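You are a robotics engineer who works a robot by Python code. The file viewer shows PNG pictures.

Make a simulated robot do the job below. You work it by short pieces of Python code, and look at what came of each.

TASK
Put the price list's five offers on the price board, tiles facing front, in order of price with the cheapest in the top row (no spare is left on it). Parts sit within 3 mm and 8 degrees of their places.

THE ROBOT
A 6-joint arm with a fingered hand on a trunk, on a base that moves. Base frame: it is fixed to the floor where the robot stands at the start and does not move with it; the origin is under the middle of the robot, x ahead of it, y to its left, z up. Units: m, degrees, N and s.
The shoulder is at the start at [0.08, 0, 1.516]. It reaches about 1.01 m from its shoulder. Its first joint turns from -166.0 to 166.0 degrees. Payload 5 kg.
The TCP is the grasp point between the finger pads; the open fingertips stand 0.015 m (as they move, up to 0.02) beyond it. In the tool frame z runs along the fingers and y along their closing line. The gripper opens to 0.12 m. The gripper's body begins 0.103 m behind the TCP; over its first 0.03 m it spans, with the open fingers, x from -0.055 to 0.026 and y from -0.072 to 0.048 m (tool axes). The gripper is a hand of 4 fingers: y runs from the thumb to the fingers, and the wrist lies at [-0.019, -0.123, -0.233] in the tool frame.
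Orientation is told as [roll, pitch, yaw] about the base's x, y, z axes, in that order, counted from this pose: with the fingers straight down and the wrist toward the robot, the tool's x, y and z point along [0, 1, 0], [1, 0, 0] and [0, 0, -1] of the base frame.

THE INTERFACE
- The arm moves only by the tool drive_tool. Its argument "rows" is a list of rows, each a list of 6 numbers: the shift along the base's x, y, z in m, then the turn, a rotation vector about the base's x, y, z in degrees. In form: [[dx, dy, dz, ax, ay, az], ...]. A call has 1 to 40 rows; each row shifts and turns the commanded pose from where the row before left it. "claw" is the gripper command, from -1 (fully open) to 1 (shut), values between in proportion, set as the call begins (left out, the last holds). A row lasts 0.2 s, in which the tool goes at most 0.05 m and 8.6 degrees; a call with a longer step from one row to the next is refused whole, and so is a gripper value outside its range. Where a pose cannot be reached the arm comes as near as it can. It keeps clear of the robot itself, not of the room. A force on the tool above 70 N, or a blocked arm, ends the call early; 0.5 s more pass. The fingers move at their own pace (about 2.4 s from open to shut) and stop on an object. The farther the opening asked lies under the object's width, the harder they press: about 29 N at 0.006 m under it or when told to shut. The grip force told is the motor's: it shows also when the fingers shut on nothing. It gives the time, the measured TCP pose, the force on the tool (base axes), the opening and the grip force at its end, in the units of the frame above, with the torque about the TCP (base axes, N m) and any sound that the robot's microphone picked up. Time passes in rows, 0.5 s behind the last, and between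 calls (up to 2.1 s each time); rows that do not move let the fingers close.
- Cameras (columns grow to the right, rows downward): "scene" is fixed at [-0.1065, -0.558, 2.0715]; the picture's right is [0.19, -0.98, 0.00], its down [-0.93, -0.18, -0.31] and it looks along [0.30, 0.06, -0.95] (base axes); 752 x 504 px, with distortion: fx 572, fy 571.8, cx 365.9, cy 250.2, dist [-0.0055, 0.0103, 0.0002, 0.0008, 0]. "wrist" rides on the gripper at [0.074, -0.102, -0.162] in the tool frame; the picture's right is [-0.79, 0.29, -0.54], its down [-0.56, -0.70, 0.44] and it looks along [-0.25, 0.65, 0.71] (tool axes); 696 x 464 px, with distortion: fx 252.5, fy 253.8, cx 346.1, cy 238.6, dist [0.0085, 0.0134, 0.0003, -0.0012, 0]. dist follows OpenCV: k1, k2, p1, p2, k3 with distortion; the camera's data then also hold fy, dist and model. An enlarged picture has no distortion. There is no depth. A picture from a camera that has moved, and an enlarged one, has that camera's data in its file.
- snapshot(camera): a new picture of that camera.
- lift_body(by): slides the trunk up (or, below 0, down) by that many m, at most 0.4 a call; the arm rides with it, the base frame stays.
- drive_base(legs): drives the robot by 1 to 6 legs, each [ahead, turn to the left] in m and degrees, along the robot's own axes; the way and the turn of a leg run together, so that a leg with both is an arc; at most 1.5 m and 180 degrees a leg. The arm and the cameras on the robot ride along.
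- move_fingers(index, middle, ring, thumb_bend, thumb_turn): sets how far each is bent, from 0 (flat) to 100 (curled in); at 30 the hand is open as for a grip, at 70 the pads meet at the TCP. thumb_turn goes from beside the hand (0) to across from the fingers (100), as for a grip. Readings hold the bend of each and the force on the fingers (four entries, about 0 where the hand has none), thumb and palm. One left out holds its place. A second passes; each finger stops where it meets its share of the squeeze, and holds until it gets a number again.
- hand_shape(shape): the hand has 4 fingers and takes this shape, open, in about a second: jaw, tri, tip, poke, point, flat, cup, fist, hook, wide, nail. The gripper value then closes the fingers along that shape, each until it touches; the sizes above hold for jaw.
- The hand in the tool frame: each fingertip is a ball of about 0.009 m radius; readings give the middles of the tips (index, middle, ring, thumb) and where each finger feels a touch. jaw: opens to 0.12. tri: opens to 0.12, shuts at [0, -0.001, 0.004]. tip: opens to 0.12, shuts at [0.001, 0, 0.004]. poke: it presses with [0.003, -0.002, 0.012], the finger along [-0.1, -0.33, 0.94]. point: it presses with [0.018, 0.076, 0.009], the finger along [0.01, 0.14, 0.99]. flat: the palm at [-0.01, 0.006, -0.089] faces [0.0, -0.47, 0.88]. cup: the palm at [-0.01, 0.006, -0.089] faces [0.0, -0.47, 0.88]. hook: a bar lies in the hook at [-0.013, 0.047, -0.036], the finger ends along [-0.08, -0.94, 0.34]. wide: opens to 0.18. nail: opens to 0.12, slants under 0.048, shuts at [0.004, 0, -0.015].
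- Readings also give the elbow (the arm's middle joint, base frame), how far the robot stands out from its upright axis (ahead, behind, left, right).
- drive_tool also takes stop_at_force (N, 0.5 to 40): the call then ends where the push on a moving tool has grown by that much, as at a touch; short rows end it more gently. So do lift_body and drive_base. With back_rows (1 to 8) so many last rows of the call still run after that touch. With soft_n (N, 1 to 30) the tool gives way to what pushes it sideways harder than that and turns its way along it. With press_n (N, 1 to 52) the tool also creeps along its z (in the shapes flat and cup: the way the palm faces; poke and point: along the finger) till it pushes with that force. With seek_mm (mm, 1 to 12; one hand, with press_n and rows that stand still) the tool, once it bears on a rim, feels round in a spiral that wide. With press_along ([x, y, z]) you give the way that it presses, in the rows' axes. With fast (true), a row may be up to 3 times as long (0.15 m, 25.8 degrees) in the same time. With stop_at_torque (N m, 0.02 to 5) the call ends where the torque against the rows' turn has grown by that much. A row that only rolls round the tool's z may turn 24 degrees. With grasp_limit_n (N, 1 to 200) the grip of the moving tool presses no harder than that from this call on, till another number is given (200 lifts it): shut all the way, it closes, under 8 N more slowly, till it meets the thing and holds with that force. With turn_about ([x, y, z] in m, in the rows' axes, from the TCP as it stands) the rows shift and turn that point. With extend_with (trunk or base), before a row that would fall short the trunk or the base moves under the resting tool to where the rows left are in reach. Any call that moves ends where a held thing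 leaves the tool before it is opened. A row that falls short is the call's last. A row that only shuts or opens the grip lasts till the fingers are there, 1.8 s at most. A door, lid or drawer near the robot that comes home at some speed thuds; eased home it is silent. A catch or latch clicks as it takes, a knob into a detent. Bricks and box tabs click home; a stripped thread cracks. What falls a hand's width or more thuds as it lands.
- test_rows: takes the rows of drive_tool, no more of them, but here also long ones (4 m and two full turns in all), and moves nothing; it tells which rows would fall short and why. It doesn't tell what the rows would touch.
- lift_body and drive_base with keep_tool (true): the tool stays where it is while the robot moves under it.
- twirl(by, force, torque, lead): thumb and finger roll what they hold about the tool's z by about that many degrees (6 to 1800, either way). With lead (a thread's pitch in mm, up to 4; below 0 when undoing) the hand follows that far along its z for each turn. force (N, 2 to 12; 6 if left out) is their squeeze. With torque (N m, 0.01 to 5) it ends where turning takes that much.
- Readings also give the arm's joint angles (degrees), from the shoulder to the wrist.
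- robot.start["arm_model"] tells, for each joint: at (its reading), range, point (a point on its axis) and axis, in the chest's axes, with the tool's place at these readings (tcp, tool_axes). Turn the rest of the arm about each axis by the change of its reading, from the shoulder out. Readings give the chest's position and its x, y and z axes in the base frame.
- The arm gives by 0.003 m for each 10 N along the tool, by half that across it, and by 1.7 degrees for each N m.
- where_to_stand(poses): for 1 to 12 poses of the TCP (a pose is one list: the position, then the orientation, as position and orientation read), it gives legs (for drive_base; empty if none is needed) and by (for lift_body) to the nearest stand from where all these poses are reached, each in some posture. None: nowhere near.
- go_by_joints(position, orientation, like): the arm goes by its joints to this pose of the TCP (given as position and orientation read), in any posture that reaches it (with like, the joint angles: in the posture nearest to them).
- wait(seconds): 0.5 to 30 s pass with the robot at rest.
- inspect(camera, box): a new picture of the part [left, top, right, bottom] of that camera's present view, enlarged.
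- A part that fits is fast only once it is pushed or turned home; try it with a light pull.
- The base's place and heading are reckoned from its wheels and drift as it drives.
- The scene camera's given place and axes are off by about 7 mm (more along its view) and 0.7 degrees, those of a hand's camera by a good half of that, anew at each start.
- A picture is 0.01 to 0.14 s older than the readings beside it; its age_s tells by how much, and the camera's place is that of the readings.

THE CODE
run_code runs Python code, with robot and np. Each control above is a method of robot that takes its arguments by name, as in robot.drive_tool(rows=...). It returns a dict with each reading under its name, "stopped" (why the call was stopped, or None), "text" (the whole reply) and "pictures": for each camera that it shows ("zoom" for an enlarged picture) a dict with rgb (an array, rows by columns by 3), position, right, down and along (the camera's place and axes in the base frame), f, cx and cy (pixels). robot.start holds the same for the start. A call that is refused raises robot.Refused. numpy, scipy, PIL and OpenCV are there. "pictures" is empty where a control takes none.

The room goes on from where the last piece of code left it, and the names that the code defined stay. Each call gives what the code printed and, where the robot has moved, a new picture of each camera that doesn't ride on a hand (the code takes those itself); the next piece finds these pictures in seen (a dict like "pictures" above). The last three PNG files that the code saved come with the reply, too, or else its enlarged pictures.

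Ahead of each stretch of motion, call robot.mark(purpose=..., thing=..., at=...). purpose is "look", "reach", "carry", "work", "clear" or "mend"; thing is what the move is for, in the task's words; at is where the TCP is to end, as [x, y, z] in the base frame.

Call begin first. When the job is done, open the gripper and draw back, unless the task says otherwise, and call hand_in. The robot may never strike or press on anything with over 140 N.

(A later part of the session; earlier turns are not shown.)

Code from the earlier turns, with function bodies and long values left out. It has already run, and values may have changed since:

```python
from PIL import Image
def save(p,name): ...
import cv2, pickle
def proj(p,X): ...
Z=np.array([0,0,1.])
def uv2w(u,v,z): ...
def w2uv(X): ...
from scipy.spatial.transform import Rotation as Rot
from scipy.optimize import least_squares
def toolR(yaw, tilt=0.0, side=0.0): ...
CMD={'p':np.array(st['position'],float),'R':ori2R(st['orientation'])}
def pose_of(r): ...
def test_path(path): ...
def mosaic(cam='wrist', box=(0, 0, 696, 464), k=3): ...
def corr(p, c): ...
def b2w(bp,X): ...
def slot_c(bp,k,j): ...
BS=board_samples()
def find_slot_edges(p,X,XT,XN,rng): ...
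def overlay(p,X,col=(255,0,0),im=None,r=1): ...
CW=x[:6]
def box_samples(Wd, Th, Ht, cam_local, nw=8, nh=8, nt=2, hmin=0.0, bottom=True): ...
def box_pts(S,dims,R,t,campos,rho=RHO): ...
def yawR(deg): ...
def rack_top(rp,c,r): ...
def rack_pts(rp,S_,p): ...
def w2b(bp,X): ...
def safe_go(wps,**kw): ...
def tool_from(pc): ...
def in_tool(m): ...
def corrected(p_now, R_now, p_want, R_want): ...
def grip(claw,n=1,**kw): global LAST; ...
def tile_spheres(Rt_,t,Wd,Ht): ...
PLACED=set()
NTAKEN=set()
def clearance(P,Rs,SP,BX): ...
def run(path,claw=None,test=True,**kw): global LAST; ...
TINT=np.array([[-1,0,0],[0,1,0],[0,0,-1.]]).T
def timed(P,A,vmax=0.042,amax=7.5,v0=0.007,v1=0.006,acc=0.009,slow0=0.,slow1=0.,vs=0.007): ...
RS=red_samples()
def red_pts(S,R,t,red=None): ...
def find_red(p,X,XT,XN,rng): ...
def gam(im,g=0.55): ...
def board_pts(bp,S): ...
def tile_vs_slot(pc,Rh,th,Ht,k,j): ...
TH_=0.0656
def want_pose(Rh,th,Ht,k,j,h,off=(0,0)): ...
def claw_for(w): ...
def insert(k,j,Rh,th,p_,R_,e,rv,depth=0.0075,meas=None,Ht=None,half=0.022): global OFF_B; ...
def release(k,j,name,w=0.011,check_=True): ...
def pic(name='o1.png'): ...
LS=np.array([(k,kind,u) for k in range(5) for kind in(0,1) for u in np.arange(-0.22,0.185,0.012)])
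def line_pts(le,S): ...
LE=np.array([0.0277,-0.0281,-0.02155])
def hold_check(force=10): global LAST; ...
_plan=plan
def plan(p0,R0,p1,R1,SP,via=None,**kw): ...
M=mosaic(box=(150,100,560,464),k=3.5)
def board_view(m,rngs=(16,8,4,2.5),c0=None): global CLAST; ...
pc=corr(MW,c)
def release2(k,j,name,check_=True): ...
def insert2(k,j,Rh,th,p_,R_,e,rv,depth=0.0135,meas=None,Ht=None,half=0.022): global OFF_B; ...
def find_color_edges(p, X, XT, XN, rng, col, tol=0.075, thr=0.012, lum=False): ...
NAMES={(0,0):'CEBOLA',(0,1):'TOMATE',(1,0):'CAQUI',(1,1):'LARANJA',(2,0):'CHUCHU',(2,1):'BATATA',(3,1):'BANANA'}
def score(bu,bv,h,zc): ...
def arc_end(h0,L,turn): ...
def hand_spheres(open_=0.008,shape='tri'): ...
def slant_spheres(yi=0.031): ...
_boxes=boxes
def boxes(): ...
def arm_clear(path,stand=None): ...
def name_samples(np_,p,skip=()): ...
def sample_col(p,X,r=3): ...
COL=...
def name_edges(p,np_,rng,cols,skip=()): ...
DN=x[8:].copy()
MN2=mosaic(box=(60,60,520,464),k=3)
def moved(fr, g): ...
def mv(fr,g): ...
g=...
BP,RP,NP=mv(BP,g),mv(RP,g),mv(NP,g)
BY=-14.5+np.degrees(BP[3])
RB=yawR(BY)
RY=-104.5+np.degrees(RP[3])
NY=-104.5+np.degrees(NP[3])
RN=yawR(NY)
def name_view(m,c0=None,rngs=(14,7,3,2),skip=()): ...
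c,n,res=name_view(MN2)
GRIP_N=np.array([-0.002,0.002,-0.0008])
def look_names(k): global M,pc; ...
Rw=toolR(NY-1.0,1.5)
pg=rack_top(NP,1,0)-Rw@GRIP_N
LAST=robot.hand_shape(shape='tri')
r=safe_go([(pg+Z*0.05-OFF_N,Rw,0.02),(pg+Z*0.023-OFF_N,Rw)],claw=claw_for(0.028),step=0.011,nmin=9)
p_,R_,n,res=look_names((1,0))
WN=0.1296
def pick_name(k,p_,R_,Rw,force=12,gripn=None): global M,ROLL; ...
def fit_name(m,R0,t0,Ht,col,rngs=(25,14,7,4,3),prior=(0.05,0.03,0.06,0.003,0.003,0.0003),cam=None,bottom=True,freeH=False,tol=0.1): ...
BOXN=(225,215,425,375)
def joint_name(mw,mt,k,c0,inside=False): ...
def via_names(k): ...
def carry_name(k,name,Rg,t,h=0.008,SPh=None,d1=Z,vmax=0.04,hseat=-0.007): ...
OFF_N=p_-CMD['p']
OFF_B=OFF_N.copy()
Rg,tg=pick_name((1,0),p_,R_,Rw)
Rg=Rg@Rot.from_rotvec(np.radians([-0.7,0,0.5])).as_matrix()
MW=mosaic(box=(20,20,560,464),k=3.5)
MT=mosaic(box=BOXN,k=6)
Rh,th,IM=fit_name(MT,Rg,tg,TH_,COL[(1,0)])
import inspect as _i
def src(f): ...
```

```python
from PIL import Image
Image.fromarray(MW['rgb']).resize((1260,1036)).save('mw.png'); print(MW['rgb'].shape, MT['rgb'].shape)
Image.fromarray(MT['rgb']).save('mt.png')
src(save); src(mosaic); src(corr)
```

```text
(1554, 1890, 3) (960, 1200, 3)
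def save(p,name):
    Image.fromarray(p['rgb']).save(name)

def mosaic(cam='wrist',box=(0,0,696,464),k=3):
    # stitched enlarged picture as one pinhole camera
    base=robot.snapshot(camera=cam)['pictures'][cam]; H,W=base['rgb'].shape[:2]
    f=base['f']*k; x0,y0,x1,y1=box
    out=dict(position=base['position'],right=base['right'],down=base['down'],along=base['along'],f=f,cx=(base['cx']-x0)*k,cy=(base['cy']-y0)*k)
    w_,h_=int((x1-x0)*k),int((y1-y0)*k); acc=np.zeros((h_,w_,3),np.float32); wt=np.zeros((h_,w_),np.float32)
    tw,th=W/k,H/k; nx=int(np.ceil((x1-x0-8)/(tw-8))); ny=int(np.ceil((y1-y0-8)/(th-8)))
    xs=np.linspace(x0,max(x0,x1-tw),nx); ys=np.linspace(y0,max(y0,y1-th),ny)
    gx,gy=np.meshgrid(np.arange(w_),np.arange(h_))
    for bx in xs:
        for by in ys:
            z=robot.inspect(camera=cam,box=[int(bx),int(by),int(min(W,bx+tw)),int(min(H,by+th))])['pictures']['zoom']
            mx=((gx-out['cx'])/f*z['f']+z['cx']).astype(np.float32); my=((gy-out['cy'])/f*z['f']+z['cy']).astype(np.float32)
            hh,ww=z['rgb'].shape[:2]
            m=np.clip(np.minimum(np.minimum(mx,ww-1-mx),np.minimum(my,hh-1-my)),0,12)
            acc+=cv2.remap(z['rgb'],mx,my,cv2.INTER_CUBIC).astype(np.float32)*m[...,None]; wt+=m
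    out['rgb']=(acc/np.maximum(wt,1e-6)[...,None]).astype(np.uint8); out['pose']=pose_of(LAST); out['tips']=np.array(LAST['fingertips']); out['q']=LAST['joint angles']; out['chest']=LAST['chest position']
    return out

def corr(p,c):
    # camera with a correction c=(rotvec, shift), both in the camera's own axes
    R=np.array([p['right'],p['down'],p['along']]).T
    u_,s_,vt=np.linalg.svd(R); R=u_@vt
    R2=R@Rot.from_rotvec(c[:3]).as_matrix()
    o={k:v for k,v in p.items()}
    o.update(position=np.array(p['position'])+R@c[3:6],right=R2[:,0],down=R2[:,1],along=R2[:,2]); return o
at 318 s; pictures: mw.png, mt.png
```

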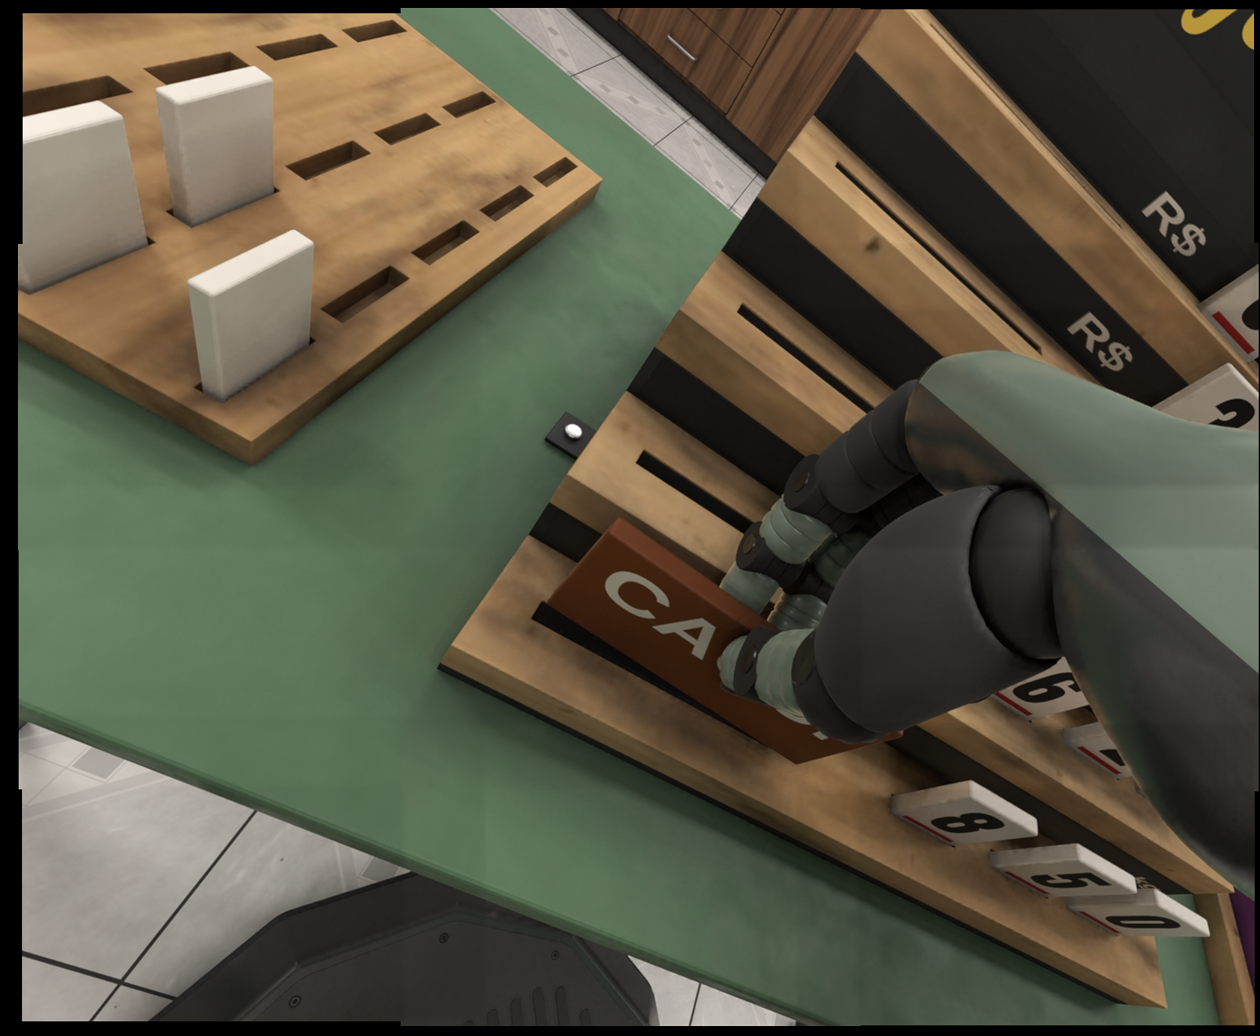

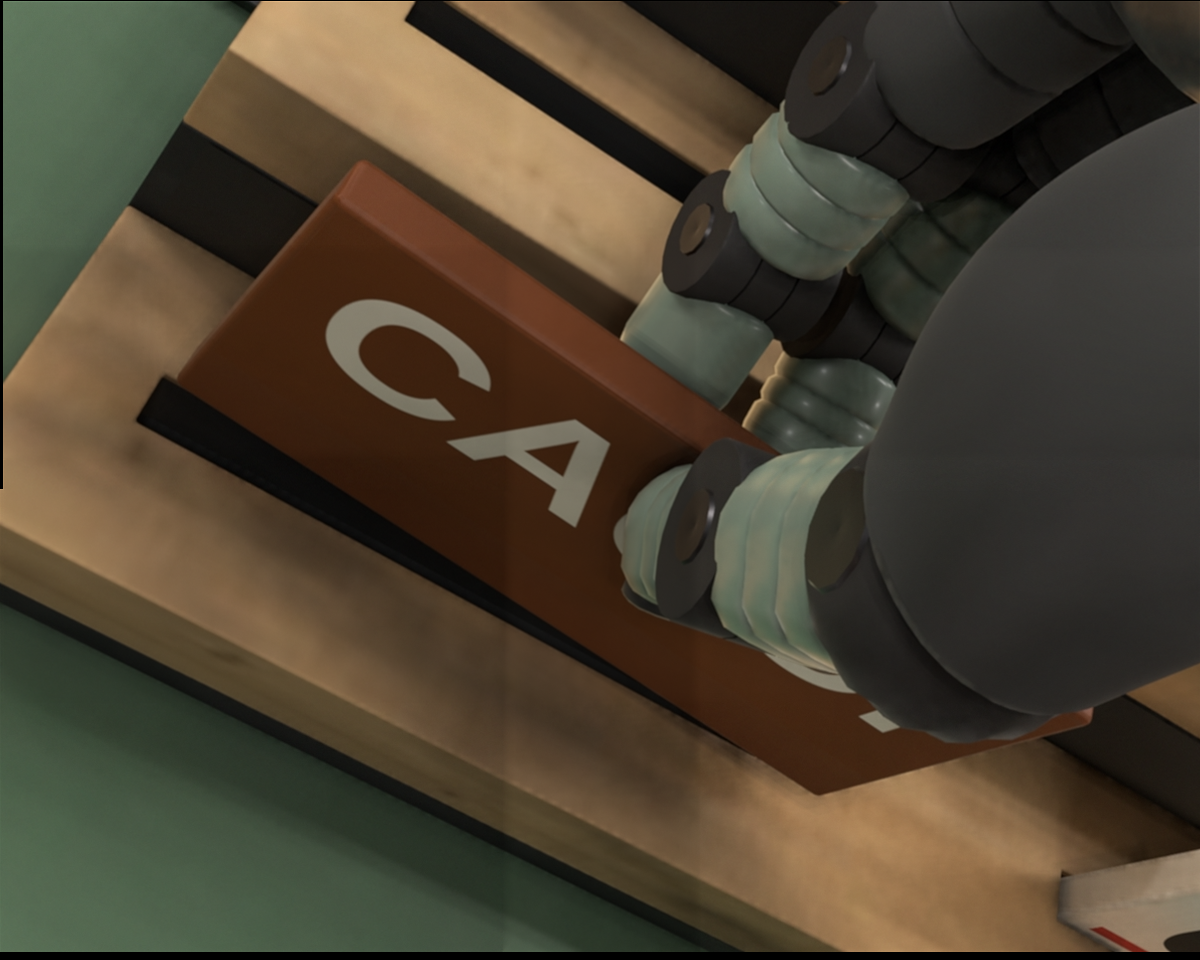

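```python
c,n,e=board_view(MW); print('board n',n,'res %.2f'%e,'c',c)
c2=joint_name(MW,MT,0,c)
print()
for cc in (c,c2):
    pc=corr(MW,cc); p_,R_,e,rv=tile_vs_slot(pc,Rh,th,TH_,0,0)
def slot_overlay(m,cc,k):
    S_=np.array([(k,0,t,s,0,s) for s in(-1,1) for t in np.linspace(-.98,.98,40)]+[(k,0,s,t,s,0) for s in(-1,1) for t in np.linspace(-.9,.9,6)])
    return overlay(corr(m,cc),board_pts(BP,S_)[0])
im=slot_overlay(MT,c2,0); Image.fromarray(im).save('ov.png')
a=board_pts(BP,BS); b=line_pts(LE,LS)
im=overlay(corr(MW,c2),np.vstack([a[0],b[0]])); Image.fromarray(im).resize((1260,1036)).save('ov2.png')
print(COL, NAMES)
```

```text
board n 129 res 0.17 c [-0.001   0.0033 -0.0019 -0.0038 -0.0001 -0.0011]
joint [(126, 0.16), (194, 0.04), (19, 0.05)] dc [0.2 0.4 1.1] 
tile foot vs slot (mm) [ 0.72 -1.72  9.23] rot [ 1.07  0.34 -4.04] | tool-cmd [ 0.06 -2.35 -1.99] [ 0.06 -0.11 -0.27]
tile foot vs slot (mm) [ 0.69 -1.48  9.08] rot [ 1.11  0.35 -4.04] | tool-cmd [ 0.04 -2.15 -2.15] [ 0.05 -0.14 -0.28]
{(0, 0): array([97.5, 58. , 95.5]), (0, 1): array([160.,  50.,  42.]), (1, 0): array([117.5,  64.5,  39. ]), (1, 1): array([181. ,  93. ,  36.5]), (2, 0): array([ 65.5, 117. ,  52. ]), (2, 1): array([ 59. ,  83. , 121.5]), (3, 1): array([206.5, 173. ,  44.5])} {(0, 0): 'CEBOLA', (0, 1): 'TOMATE', (1, 0): 'CAQUI', (1, 1): 'LARANJA', (2, 0): 'CHUCHU', (2, 1): 'BATATA', (3, 1): 'BANANA'}
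at 318 s; pictures: ov.png, ov2.png
```

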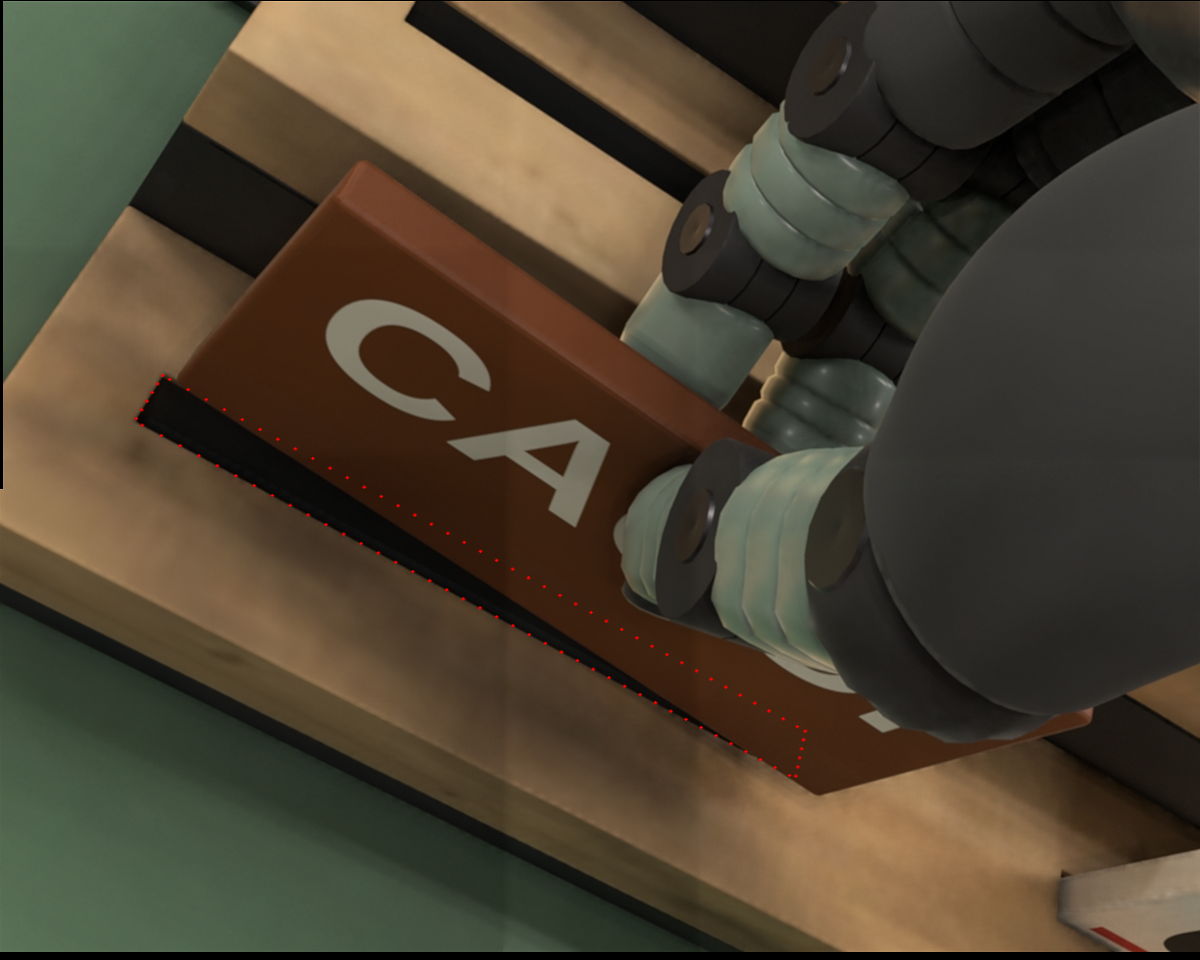

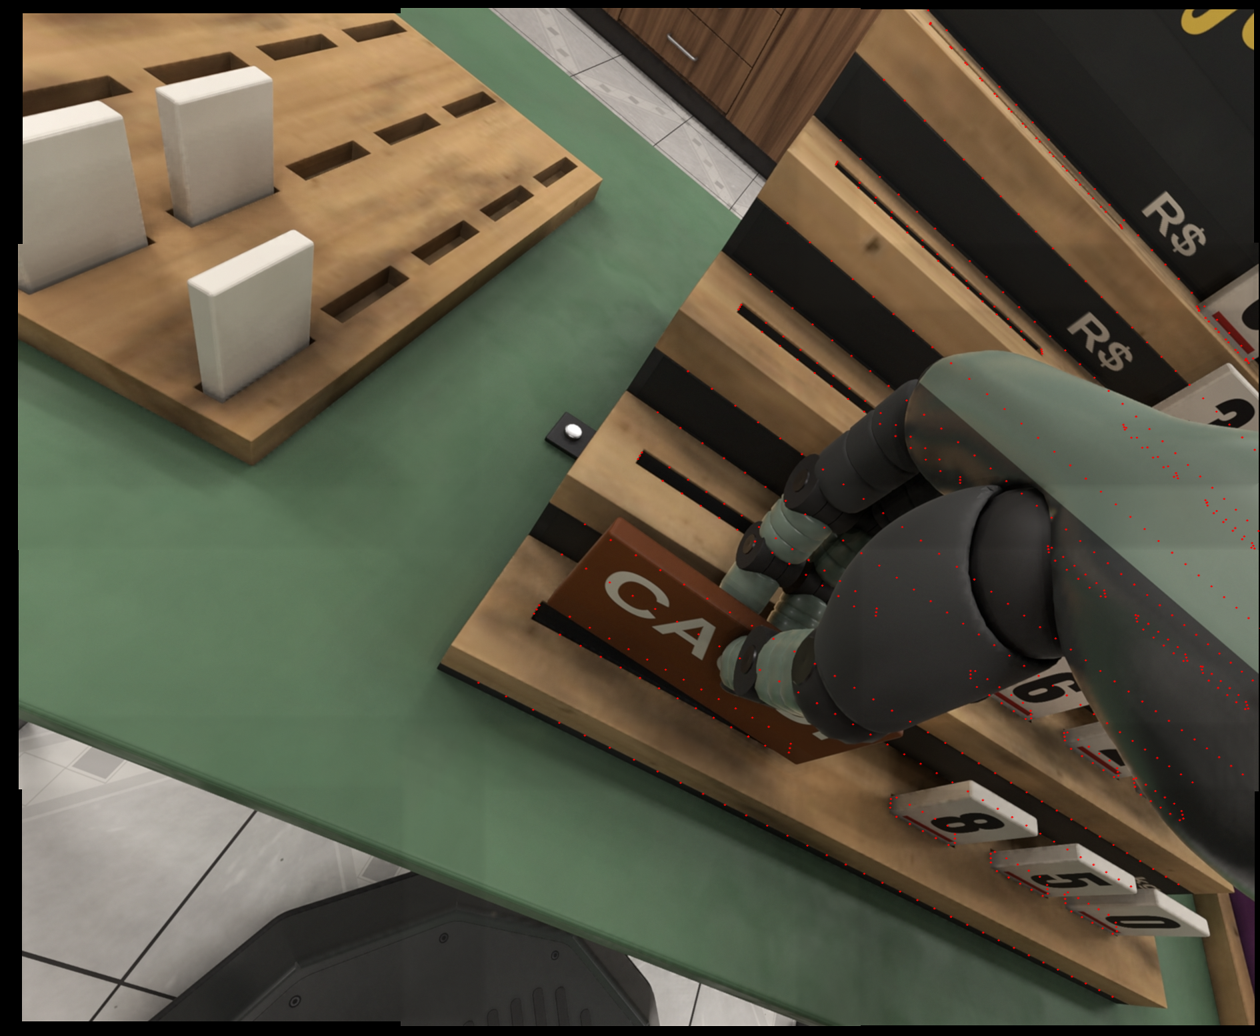

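```python
CUR={'col':COL[(1,0)]}
def measureN(k,j,Rh,th,zs=0.0003,inside=None):
    global MW,MT,pc,IM,CB
    if inside is None: inside=zs>0.0005
    MW=mosaic(box=(20,20,560,464),k=3.5); MT=mosaic(box=CUR.get('box',BOXN),k=6)
    c,n,e=board_view(MW); print('board n',n,'res %.2f'%e,end=' ')
    CB=joint_name(MW,MT,k,c,inside=bool(inside)); pc=corr(MW,CB)
    Ht=TH_
    if inside:
        p_,R_=tool_from(pc); top=w2b(BP,p_+R_@th)-slot_c(BP,k,0); Ht=min(TH_,top[2]-0.002)
    Rh,th,IM=fit_name(MT,Rh,th,Ht,CUR['col'],rngs=(14,7,4,3),prior=(0.03,0.03,0.05,0.003,0.002,zs),bottom=not inside)
    return (Rh,th,*tile_vs_slot(pc,Rh,th,TH_,k,j))
S_=np.array([(0,0,s,0,s,0) for s in(-1,1)]); X=board_pts(BP,S_)[0]; print('slot length',np.linalg.norm(X[0]-X[1]))
CB=c2
safe_go([corrected(p_,R_,*want_pose(Rh,th,TH_,0,0,0.0025))],step=0.008,nmin=3)
Rh,th,p_,R_,e,rv=measureN(0,0,Rh,th)
Image.fromarray(IM).save('ov.png')
```

```text
slot length 0.1308042308810642
t 318.5 uvz [0.1481 0.3372 0.8776] ori [-0.3, -1.6, -13.1] F [0.7, -0.9, -1.4] grip 0.0012 12.5 ff [4.7, 8.1, 0.0, 0.0, 12.7, 0.0] stop None q [-111.9, -22.4, 0.0, 118.0, -32.7, -74.6, 58.9] chest z 1.5022
board n 116 res 0.18 joint [(115, 0.15), (204, 0.04), (19, 0.09)] dc [-0.   0.3  1. ] held: rot [-0.49 -0.61 -2.86] top [-1.78  2.06  0.4 ] H 65.60 {'top': 32, 'bot': 60, 'left': 35, 'right': 29} res 0.13
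tile foot vs slot (mm) [1.34 1.51 2.51] rot [ 1.1  -0.88 -0.52] | tool-cmd [ 0.55 -1.62 -2.11] [-0.17 -0.19 -0.17]
at 319 s; pictures: scene, ov.png
```

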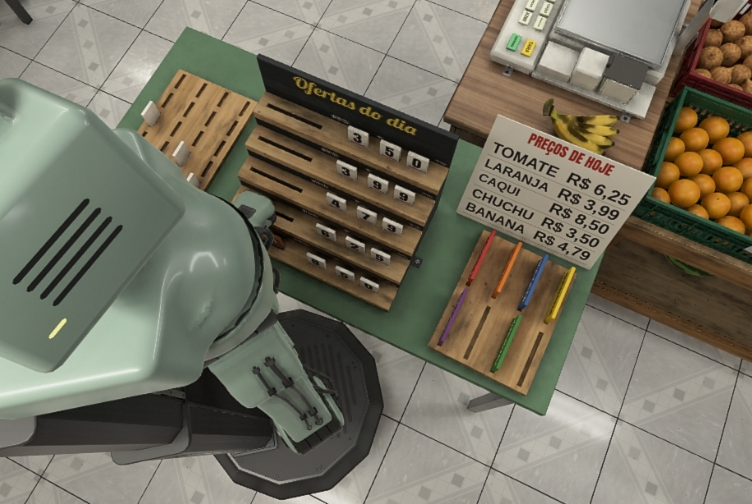

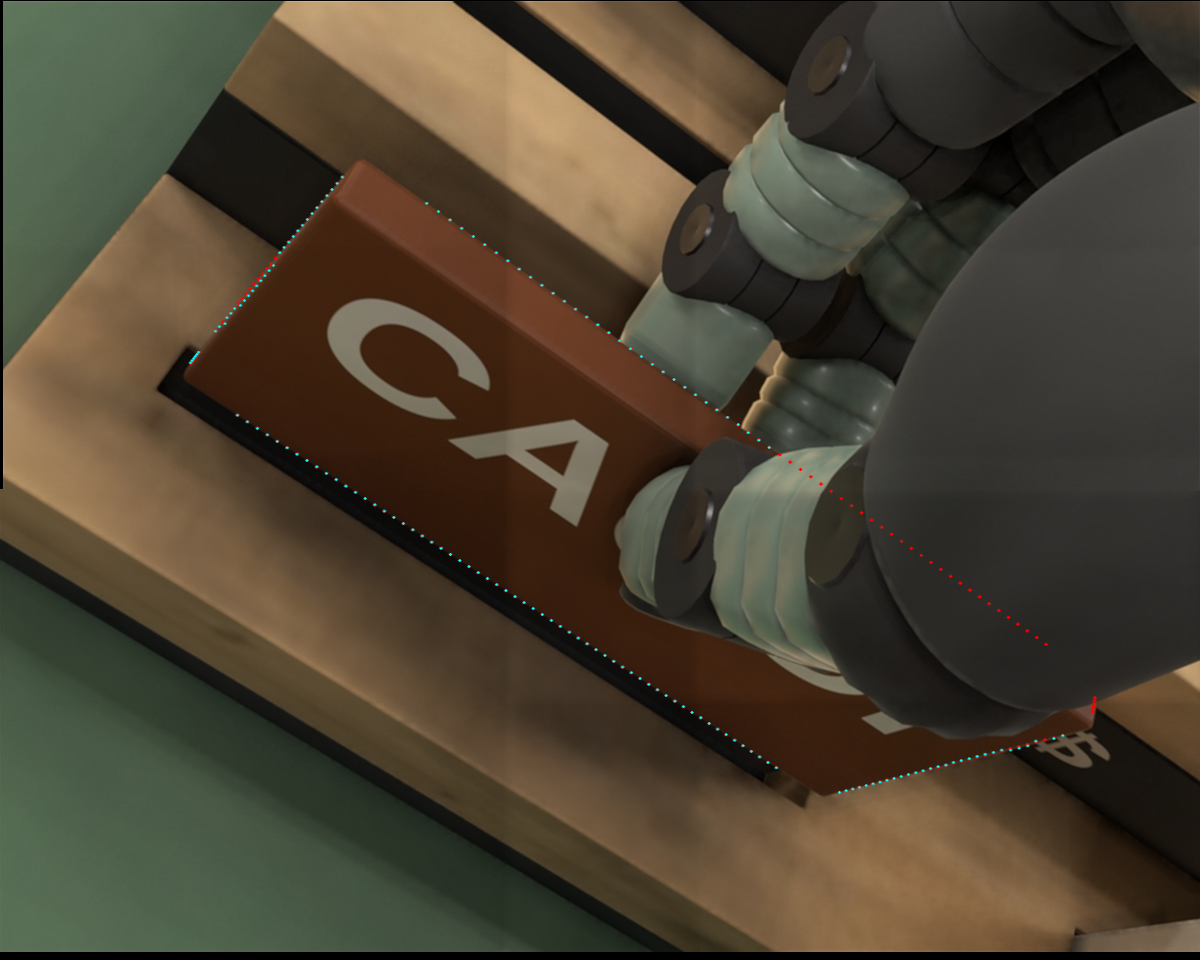

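```python
def errN(e,rv): return max(abs(e[0])*1000, abs(e[1])*1000+abs(rv[2])*1.13)
def insertN(k,Rh,th,p_,R_,e,rv,depth=0.0075,tol=1.2,maxit=3,F=4):
    global OFF_B
    for it in range(maxit):
        if errN(e,rv)<tol and abs(rv[1])<1.2 and e[2]<0.0075: break
        safe_go([corrected(p_,R_,*want_pose(Rh,th,TH_,k,0,0.0022))],step=0.008,nmin=2)
        Rh,th,p_,R_,e,rv=measureN(k,0,Rh,th)
    OFF_B=p_-CMD['p']
    t1=corrected(p_,R_,*want_pose(Rh,th,TH_,k,0,0.0012))
    path=([((CMD['p']+t1[0])/2*np.array([0,0,1])+t1[0]*np.array([1,1,0]),t1[1])] if e[2]>0.0035 else [])+[t1]+[(t1[0]-Z*d_,t1[1]) for d_ in(0.002,0.0052,depth+0.0012)]
    r=run(path,stop_at_force=F)
    Rh2,th2,p_,R_,e,rv=measureN(k,0,Rh,th,0.001,inside=True)
    ok=(not r['stopped']) and e[2]<-0.004
    return ok,Rh2,th2,p_,R_,e,rv
ok,Rh2,th2,p_,R_,e,rv=insertN(0,Rh,th,p_,R_,e,rv)
print(ok); Image.fromarray(IM).save('ov.png')
```

```text
t 319.1 uvz [0.1476 0.3353 0.8762] ori [0.8, -0.6, -12.5] F [0.9, 1.3, -0.7] grip 0.0012 12.1 ff [4.8, 8.1, 0.0, 0.1, 12.6, 0.0] stop None q [-110.3, -22.7, 0.0, 118.5, -30.5, -73.3, 57.3] chest z 1.5022
board n 119 res 0.18 joint [(117, 0.16), (170, 0.05), (7, 0.57)] dc [0.6 0.1 1.7] held: rot [-0.46 -0.64 -2.87] top [-1.79  2.06  0.41] H 65.60 {'top': 32, 'bot': 60, 'left': 35, 'right': 30} res 0.15
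tile foot vs slot (mm) [-0.13 -0.26  1.92] rot [0.09 0.19 0.  ] | tool-cmd [ 0.62 -1.98 -2.38] [ 0.02 -0.3  -0.16]
t 320.4 uvz [0.147  0.3355 0.8672] ori [0.7, -0.1, -12.5] F [0.9, -0.3, -1.0] grip 0.0012 12.2 ff [4.6, 8.2, 0.1, 0.0, 12.5, 0.1] stop None q [-110.0, -22.4, 0.0, 116.9, -30.3, -72.5, 57.6] chest z 1.5022
board n 106 res 0.19 joint [(106, 0.18), (134, 0.05)] dc [ 0.2 -0.2  1.2] held: rot [ 0.57 -1.44 -3.37] top [-1.8   2.58  1.43] H 56.26 {'top': 32, 'bot': 0, 'left': 28, 'right': 29} res 0.20
tile foot vs slot (mm) [ 0.57  0.65 -8.36] rot [ 0.57 -0.71 -0.54] | tool-cmd [ 0.39 -2.49 -2.2 ] [ 0.21  0.15 -0.19]
True
at 320 s; pictures: scene, ov.png
```

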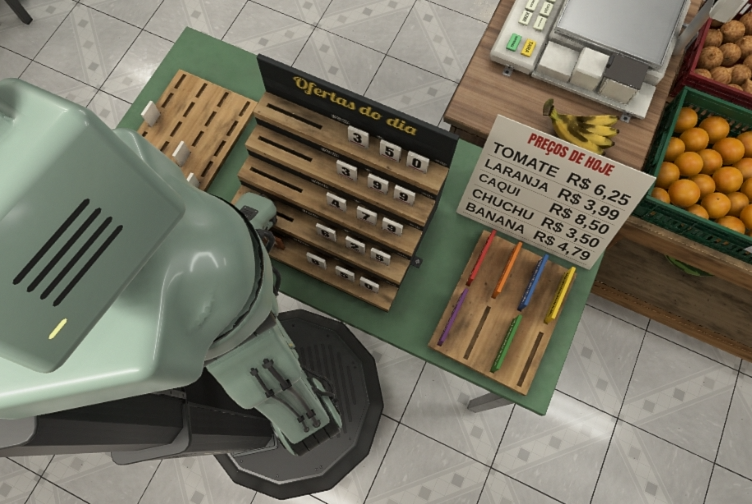

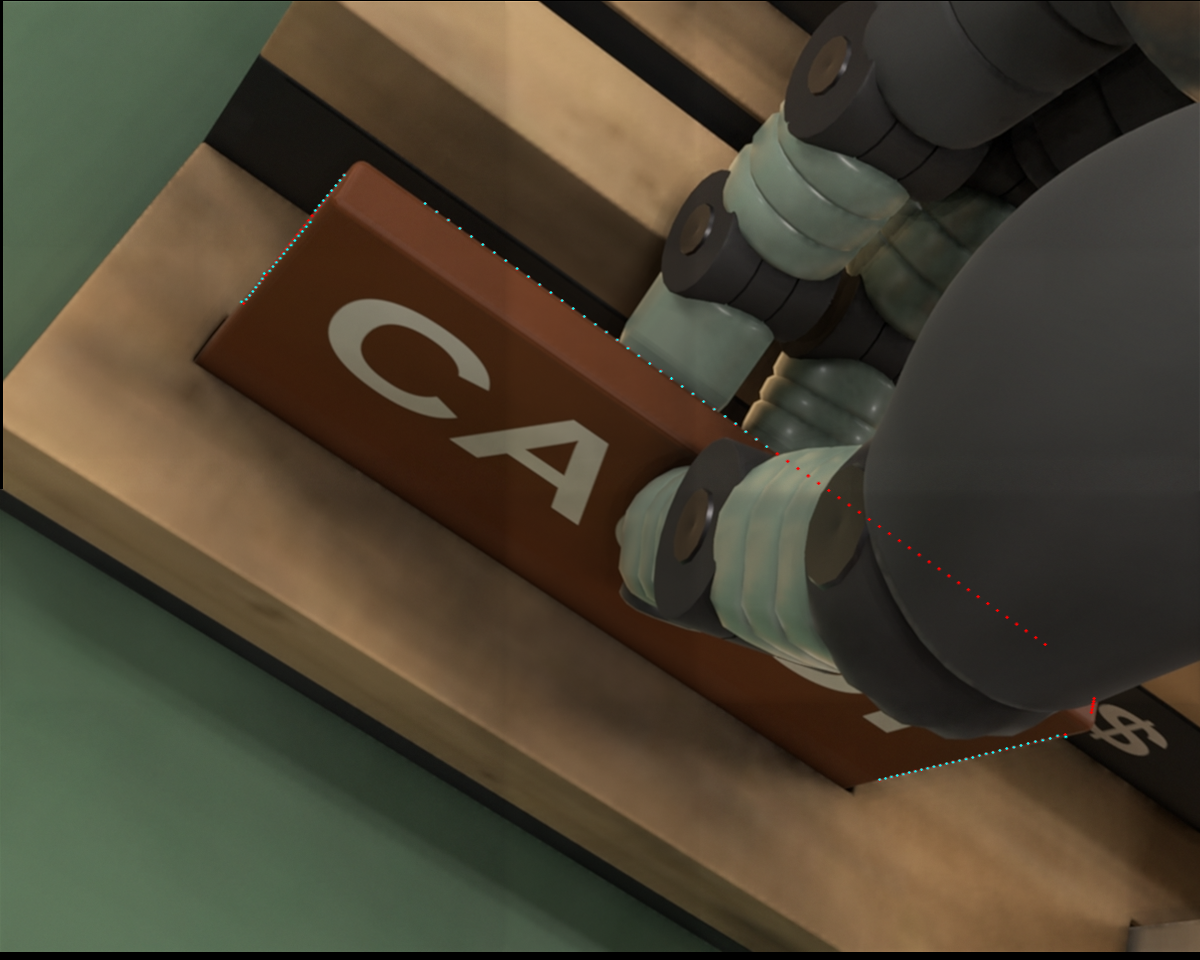

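```python
def seatedN(k,col,box=(200,215,440,420),fresh=True):
    global MW,MT,IM,CB
    if fresh: MW=mosaic(box=(20,20,560,464),k=3.5); MT=mosaic(box=box,k=5)
    c,n,e=board_view(MW); print('board n',n,'res %.2f'%e,end=' ')
    CB=joint_name(MW,MT,k,c,inside=True); cam=corr(MT,CB)
    t0=b2w(BP,slot_c(BP,k,0)+[0,0,0.0496])
    R,t,IM=fit_name(MT,RB,t0,0.047,col,rngs=(25,14,7,4,3),prior=(0.015,0.03,0.004,0.0005,0.0008,0.004),cam=cam,bottom=False)
    d=w2b(BP,t)-slot_c(BP,k,0); rv=np.degrees(Rot.from_matrix(RB.T@R).as_rotvec())
    print('seated name: top vs slot (mm)',(d*1000).round(2),'rot',rv.round(2)); return d,rv
release(0,0,'CAQUI name tile',check_=False)
d,rv=seatedN(0,COL[(1,0)]); Image.fromarray(IM).save('ov.png')
```

```text
t 322.4 uvz [0.1467 0.3327 0.8866] ori [0.7, -0.1, -12.5] F [0.2, 0.7, 0.1] grip 0.0104 0.1 ff [0.1, 0.0, 0.1, 0.1, 0.1, 0.0] stop None q [-110.6, -22.7, 0.0, 120.5, -30.0, -75.6, 56.4] chest z 1.5021
board n 130 res 0.17 joint [(128, 0.17), (212, 0.06)] dc [1.1 0.9 1.7] held: rot [ 142.55 -108.86    0.32] top [ 288.11 -229.44  854.97] H 47.00 {'top': 31, 'bot': 0, 'left': 28, 'right': 17} res 0.07
seated name: top vs slot (mm) [ 1.08 -0.06 49.5 ] rot [-0.39  0.55  0.23]
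at 322 s; pictures: scene, ov.png
```

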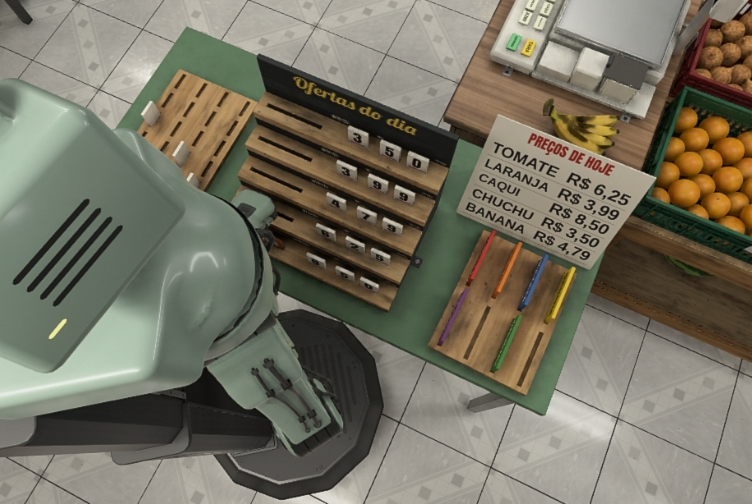

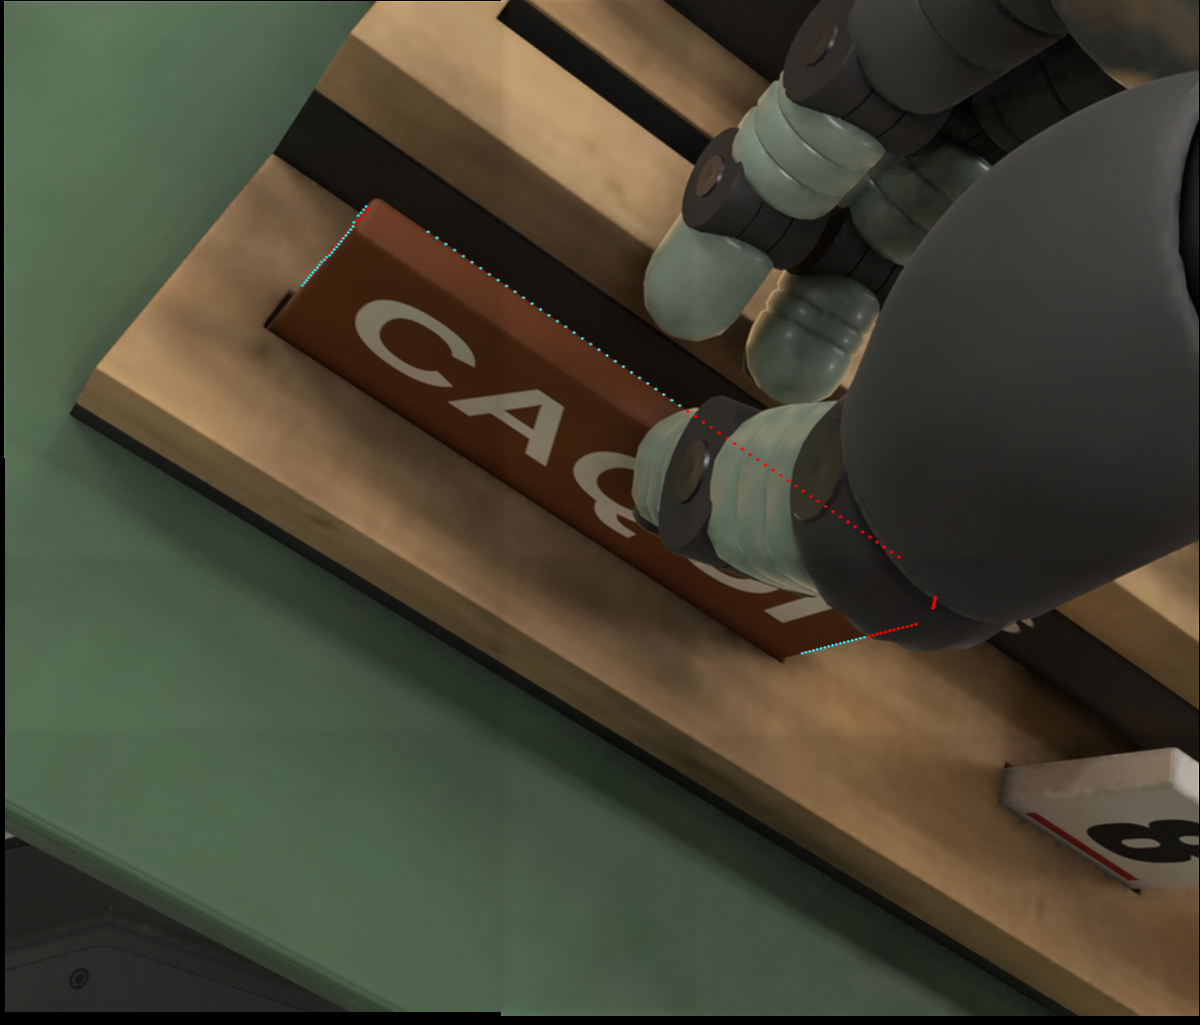

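```python
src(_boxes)
k=(0,1); top=rack_top(NP,*k); print('top uv',w2uv(top))
BX=boxes()
def per(p,R,SP):
    X=p+SP[:,:3]@R.T
    L=np.einsum('sbi,bij->sbj',X[:,None,:]-BX[0][None],BX[1]); q=np.abs(L)-BX[2]
    d=np.linalg.norm(np.maximum(q,0),axis=-1)+np.minimum(q.max(-1),0)-SP[:,3:4]
    return d
SP=hand_spheres(0.028); print(len(SP)); print(SP.round(3))
for tilt in (1.5,0,-3):
  for side in (0,-4,4):
    for sh in (0,0.01,-0.01):
        Rw=toolR(NY-1,tilt,side); p=top+RN[:,0]*sh-Rw@GRIP_N
        d=per(p,Rw,SP); dm=d.min(1)
        print(tilt,side,sh,'cam %.1f (box %d)'%(dm[-1]*1000,d[-1].argmin()),'body',(dm[-6:-1]*1000).round(1),d[-6:-1].argmin(1),'camuv',w2uv(p+Rw@SP[-1,:3]).round(3))
```

```text
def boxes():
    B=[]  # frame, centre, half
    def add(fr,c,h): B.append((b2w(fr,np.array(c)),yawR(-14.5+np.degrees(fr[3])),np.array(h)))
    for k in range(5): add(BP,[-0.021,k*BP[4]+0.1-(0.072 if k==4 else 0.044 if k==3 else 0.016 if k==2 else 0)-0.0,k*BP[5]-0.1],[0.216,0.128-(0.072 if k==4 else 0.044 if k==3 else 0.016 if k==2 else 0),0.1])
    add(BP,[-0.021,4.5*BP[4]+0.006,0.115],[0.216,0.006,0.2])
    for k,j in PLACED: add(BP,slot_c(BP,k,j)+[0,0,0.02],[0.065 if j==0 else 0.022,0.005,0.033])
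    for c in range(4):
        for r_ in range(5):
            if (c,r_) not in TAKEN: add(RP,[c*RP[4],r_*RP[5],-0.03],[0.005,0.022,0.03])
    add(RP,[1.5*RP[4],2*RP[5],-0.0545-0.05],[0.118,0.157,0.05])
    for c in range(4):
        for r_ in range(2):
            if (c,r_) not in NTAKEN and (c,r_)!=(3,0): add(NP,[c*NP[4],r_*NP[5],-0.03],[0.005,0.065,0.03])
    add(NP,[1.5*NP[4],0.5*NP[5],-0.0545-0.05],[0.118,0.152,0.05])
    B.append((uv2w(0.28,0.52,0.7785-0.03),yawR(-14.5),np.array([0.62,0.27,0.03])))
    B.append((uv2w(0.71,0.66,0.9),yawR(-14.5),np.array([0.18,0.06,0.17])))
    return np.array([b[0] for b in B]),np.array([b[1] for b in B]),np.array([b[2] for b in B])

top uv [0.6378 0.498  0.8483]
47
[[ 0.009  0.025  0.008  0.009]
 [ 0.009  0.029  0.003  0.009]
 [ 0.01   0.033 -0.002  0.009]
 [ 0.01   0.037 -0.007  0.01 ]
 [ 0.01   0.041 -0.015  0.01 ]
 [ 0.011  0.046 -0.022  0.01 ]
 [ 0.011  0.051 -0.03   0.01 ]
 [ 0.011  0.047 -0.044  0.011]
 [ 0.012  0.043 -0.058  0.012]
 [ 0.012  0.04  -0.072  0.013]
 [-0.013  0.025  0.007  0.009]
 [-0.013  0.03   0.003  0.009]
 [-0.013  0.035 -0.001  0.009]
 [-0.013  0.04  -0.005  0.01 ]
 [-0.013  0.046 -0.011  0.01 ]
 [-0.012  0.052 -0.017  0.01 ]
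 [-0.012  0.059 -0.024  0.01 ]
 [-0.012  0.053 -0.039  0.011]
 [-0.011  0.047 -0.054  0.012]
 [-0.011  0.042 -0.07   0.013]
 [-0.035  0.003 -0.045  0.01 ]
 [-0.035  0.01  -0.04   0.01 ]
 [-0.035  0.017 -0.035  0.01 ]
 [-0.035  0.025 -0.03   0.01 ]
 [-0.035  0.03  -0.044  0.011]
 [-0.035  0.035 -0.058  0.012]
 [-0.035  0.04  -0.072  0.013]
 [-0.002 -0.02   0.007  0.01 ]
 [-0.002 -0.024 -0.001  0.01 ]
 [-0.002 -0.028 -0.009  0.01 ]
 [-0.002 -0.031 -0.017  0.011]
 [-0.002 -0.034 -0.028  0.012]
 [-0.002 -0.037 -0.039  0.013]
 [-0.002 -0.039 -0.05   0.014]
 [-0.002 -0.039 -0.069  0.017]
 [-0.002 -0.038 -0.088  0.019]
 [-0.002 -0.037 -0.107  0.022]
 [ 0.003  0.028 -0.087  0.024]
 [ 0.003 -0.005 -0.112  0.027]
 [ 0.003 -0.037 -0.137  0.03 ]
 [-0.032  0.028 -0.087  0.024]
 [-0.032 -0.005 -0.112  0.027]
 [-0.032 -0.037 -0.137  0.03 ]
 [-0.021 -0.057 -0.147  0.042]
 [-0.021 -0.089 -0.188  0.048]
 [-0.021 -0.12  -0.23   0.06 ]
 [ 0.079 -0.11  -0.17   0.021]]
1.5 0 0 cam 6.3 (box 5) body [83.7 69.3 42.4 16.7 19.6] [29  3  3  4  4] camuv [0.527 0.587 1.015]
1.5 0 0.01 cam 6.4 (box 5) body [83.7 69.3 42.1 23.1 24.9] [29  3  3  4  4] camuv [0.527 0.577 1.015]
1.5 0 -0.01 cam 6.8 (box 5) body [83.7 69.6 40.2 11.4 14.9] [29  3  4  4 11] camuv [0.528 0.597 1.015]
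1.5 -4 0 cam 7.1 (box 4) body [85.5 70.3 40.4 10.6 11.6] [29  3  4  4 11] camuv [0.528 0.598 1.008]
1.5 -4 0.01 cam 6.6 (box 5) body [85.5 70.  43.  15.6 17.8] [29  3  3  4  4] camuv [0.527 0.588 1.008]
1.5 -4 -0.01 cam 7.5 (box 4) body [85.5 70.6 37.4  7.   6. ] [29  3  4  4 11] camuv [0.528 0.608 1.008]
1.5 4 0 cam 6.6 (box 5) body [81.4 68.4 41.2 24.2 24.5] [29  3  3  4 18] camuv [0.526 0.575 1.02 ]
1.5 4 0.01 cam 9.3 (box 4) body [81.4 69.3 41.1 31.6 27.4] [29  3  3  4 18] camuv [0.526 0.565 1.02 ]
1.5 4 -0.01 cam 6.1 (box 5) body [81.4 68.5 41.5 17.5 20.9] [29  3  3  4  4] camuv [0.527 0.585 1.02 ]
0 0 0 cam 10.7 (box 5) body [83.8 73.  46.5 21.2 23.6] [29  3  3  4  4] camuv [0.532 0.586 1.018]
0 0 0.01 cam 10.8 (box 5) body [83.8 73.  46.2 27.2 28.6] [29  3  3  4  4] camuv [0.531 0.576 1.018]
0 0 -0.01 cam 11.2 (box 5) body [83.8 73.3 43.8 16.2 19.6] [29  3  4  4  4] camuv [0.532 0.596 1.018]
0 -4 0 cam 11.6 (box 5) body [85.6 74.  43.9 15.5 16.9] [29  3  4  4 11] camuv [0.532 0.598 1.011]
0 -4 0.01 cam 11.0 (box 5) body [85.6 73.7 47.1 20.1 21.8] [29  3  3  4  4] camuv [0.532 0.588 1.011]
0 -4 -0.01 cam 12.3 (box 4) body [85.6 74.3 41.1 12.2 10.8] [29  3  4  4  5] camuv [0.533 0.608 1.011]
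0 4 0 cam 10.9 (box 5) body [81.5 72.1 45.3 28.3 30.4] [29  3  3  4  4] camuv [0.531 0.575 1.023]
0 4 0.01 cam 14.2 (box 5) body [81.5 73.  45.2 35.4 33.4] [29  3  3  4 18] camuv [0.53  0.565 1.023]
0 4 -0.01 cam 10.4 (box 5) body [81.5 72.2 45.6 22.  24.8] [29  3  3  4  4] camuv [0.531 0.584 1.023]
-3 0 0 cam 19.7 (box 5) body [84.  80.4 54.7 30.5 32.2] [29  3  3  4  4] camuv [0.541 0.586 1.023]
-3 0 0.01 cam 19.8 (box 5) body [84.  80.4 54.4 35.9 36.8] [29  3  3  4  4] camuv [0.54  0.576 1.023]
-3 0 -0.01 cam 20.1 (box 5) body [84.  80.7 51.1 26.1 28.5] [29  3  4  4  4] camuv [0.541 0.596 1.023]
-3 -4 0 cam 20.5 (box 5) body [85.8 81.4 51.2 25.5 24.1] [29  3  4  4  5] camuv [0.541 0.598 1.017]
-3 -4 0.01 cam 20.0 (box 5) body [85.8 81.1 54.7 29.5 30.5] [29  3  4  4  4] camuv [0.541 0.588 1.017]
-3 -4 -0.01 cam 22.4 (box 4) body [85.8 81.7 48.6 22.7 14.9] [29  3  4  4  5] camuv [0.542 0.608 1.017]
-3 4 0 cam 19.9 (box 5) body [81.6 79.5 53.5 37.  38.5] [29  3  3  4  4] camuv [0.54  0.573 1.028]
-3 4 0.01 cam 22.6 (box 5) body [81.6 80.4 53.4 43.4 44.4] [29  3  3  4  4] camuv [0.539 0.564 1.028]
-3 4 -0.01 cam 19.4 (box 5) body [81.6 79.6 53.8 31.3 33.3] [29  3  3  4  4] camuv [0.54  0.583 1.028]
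at 322 s; pictures: none, as the robot has not moved
```

```python
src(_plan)
def plan_reach(kn,krow,Rw,h=0.023,gripn=None,SP=None,d1=Z,via=None):
    gripn=GRIP_N if gripn is None else gripn
    p1=rack_top(NP,*kn)-Rw@gripn+Z*h-OFF_N
    SP=hand_spheres(0.028) if SP is None else SP
    Pd,Ad,bad=plan(CMD['p'],CMD['R'],p1,Rw,SP,via=via_names(krow)[::-1] if via is None else via,margin=0.02,d1=d1)
    path=timed(Pd,Ad,slow1=0.006,vmax=0.045)
    P_=np.array([p for p,R in path]); Rs=np.array([R for p,R in path]); cl=clearance(P_,Rs,SP,boxes())
    print('bad %.4f rows %d arm %.3f'%(bad,len(path),arm_clear(path)))
    for i in range(len(path)): print(i,w2uv(P_[i]).round(3),'fingers %.0f body %.0f cam %.0f'%(cl[i,:37].min()*1000,cl[i,37:-1].min()*1000,cl[i,-1]*1000))
    print(test_path(path)['text'].split('\n')[0]); return path
Rw=toolR(NY-1,-2,0)
path=plan_reach((0,1),0,Rw)
```

```text
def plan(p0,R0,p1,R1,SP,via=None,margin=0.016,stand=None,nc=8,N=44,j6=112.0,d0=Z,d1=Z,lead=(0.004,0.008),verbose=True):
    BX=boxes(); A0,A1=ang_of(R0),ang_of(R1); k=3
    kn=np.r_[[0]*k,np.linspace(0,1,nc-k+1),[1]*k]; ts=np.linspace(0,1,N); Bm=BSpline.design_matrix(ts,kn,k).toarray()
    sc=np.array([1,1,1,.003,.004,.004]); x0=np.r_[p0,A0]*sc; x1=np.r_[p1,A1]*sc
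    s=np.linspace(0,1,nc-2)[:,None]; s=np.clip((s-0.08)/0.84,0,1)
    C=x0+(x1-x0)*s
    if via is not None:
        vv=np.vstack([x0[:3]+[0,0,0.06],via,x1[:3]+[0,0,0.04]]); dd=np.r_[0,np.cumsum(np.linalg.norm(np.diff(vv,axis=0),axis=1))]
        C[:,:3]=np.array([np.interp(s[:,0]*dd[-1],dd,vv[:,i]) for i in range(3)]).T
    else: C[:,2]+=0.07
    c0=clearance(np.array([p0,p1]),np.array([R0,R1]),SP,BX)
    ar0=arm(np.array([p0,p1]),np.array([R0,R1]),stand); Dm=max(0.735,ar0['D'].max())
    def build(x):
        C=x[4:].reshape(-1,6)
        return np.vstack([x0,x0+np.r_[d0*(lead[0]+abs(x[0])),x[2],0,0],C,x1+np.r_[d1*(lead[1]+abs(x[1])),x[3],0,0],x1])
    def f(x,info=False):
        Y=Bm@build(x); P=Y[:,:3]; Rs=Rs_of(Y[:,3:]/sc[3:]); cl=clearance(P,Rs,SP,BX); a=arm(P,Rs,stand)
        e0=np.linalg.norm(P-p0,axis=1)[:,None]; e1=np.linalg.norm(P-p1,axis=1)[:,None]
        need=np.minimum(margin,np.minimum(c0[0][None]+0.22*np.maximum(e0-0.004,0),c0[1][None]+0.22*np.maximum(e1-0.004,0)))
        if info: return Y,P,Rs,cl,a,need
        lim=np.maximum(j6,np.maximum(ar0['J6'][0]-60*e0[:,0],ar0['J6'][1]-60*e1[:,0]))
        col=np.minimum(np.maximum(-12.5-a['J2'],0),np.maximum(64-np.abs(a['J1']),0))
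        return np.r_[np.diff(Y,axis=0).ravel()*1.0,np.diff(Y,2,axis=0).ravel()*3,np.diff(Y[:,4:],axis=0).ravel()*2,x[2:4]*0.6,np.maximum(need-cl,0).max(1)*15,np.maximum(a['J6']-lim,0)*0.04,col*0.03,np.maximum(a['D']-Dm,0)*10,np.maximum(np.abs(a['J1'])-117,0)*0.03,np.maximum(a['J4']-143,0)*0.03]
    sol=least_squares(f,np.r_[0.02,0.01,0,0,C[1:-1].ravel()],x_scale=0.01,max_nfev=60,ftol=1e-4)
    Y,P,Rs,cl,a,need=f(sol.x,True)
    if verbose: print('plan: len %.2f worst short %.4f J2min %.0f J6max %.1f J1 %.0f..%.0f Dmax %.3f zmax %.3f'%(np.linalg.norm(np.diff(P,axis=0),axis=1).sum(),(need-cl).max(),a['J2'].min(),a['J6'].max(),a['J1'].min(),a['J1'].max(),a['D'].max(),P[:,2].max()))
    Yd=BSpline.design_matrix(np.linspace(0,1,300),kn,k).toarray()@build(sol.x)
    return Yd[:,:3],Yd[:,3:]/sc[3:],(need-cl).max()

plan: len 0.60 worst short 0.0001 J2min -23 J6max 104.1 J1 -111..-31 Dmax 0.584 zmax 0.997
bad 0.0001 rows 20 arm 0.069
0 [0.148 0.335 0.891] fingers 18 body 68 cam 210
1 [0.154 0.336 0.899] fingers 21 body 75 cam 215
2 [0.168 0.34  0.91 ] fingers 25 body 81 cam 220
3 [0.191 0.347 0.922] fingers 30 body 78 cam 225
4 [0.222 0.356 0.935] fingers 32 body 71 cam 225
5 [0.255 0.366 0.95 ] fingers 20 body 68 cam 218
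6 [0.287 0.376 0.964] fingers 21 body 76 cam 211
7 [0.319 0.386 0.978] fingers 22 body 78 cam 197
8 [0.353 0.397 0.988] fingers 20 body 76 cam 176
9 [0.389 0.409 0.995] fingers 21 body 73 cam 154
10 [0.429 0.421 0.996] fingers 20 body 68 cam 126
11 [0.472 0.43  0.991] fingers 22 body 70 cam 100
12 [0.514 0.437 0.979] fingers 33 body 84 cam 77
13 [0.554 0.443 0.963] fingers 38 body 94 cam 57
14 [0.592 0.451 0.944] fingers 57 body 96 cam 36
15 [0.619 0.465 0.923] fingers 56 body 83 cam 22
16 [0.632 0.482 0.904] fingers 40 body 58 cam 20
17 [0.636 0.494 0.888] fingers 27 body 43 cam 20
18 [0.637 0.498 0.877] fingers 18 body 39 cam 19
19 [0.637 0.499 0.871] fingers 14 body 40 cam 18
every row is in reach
at 322 s; pictures: scene
```

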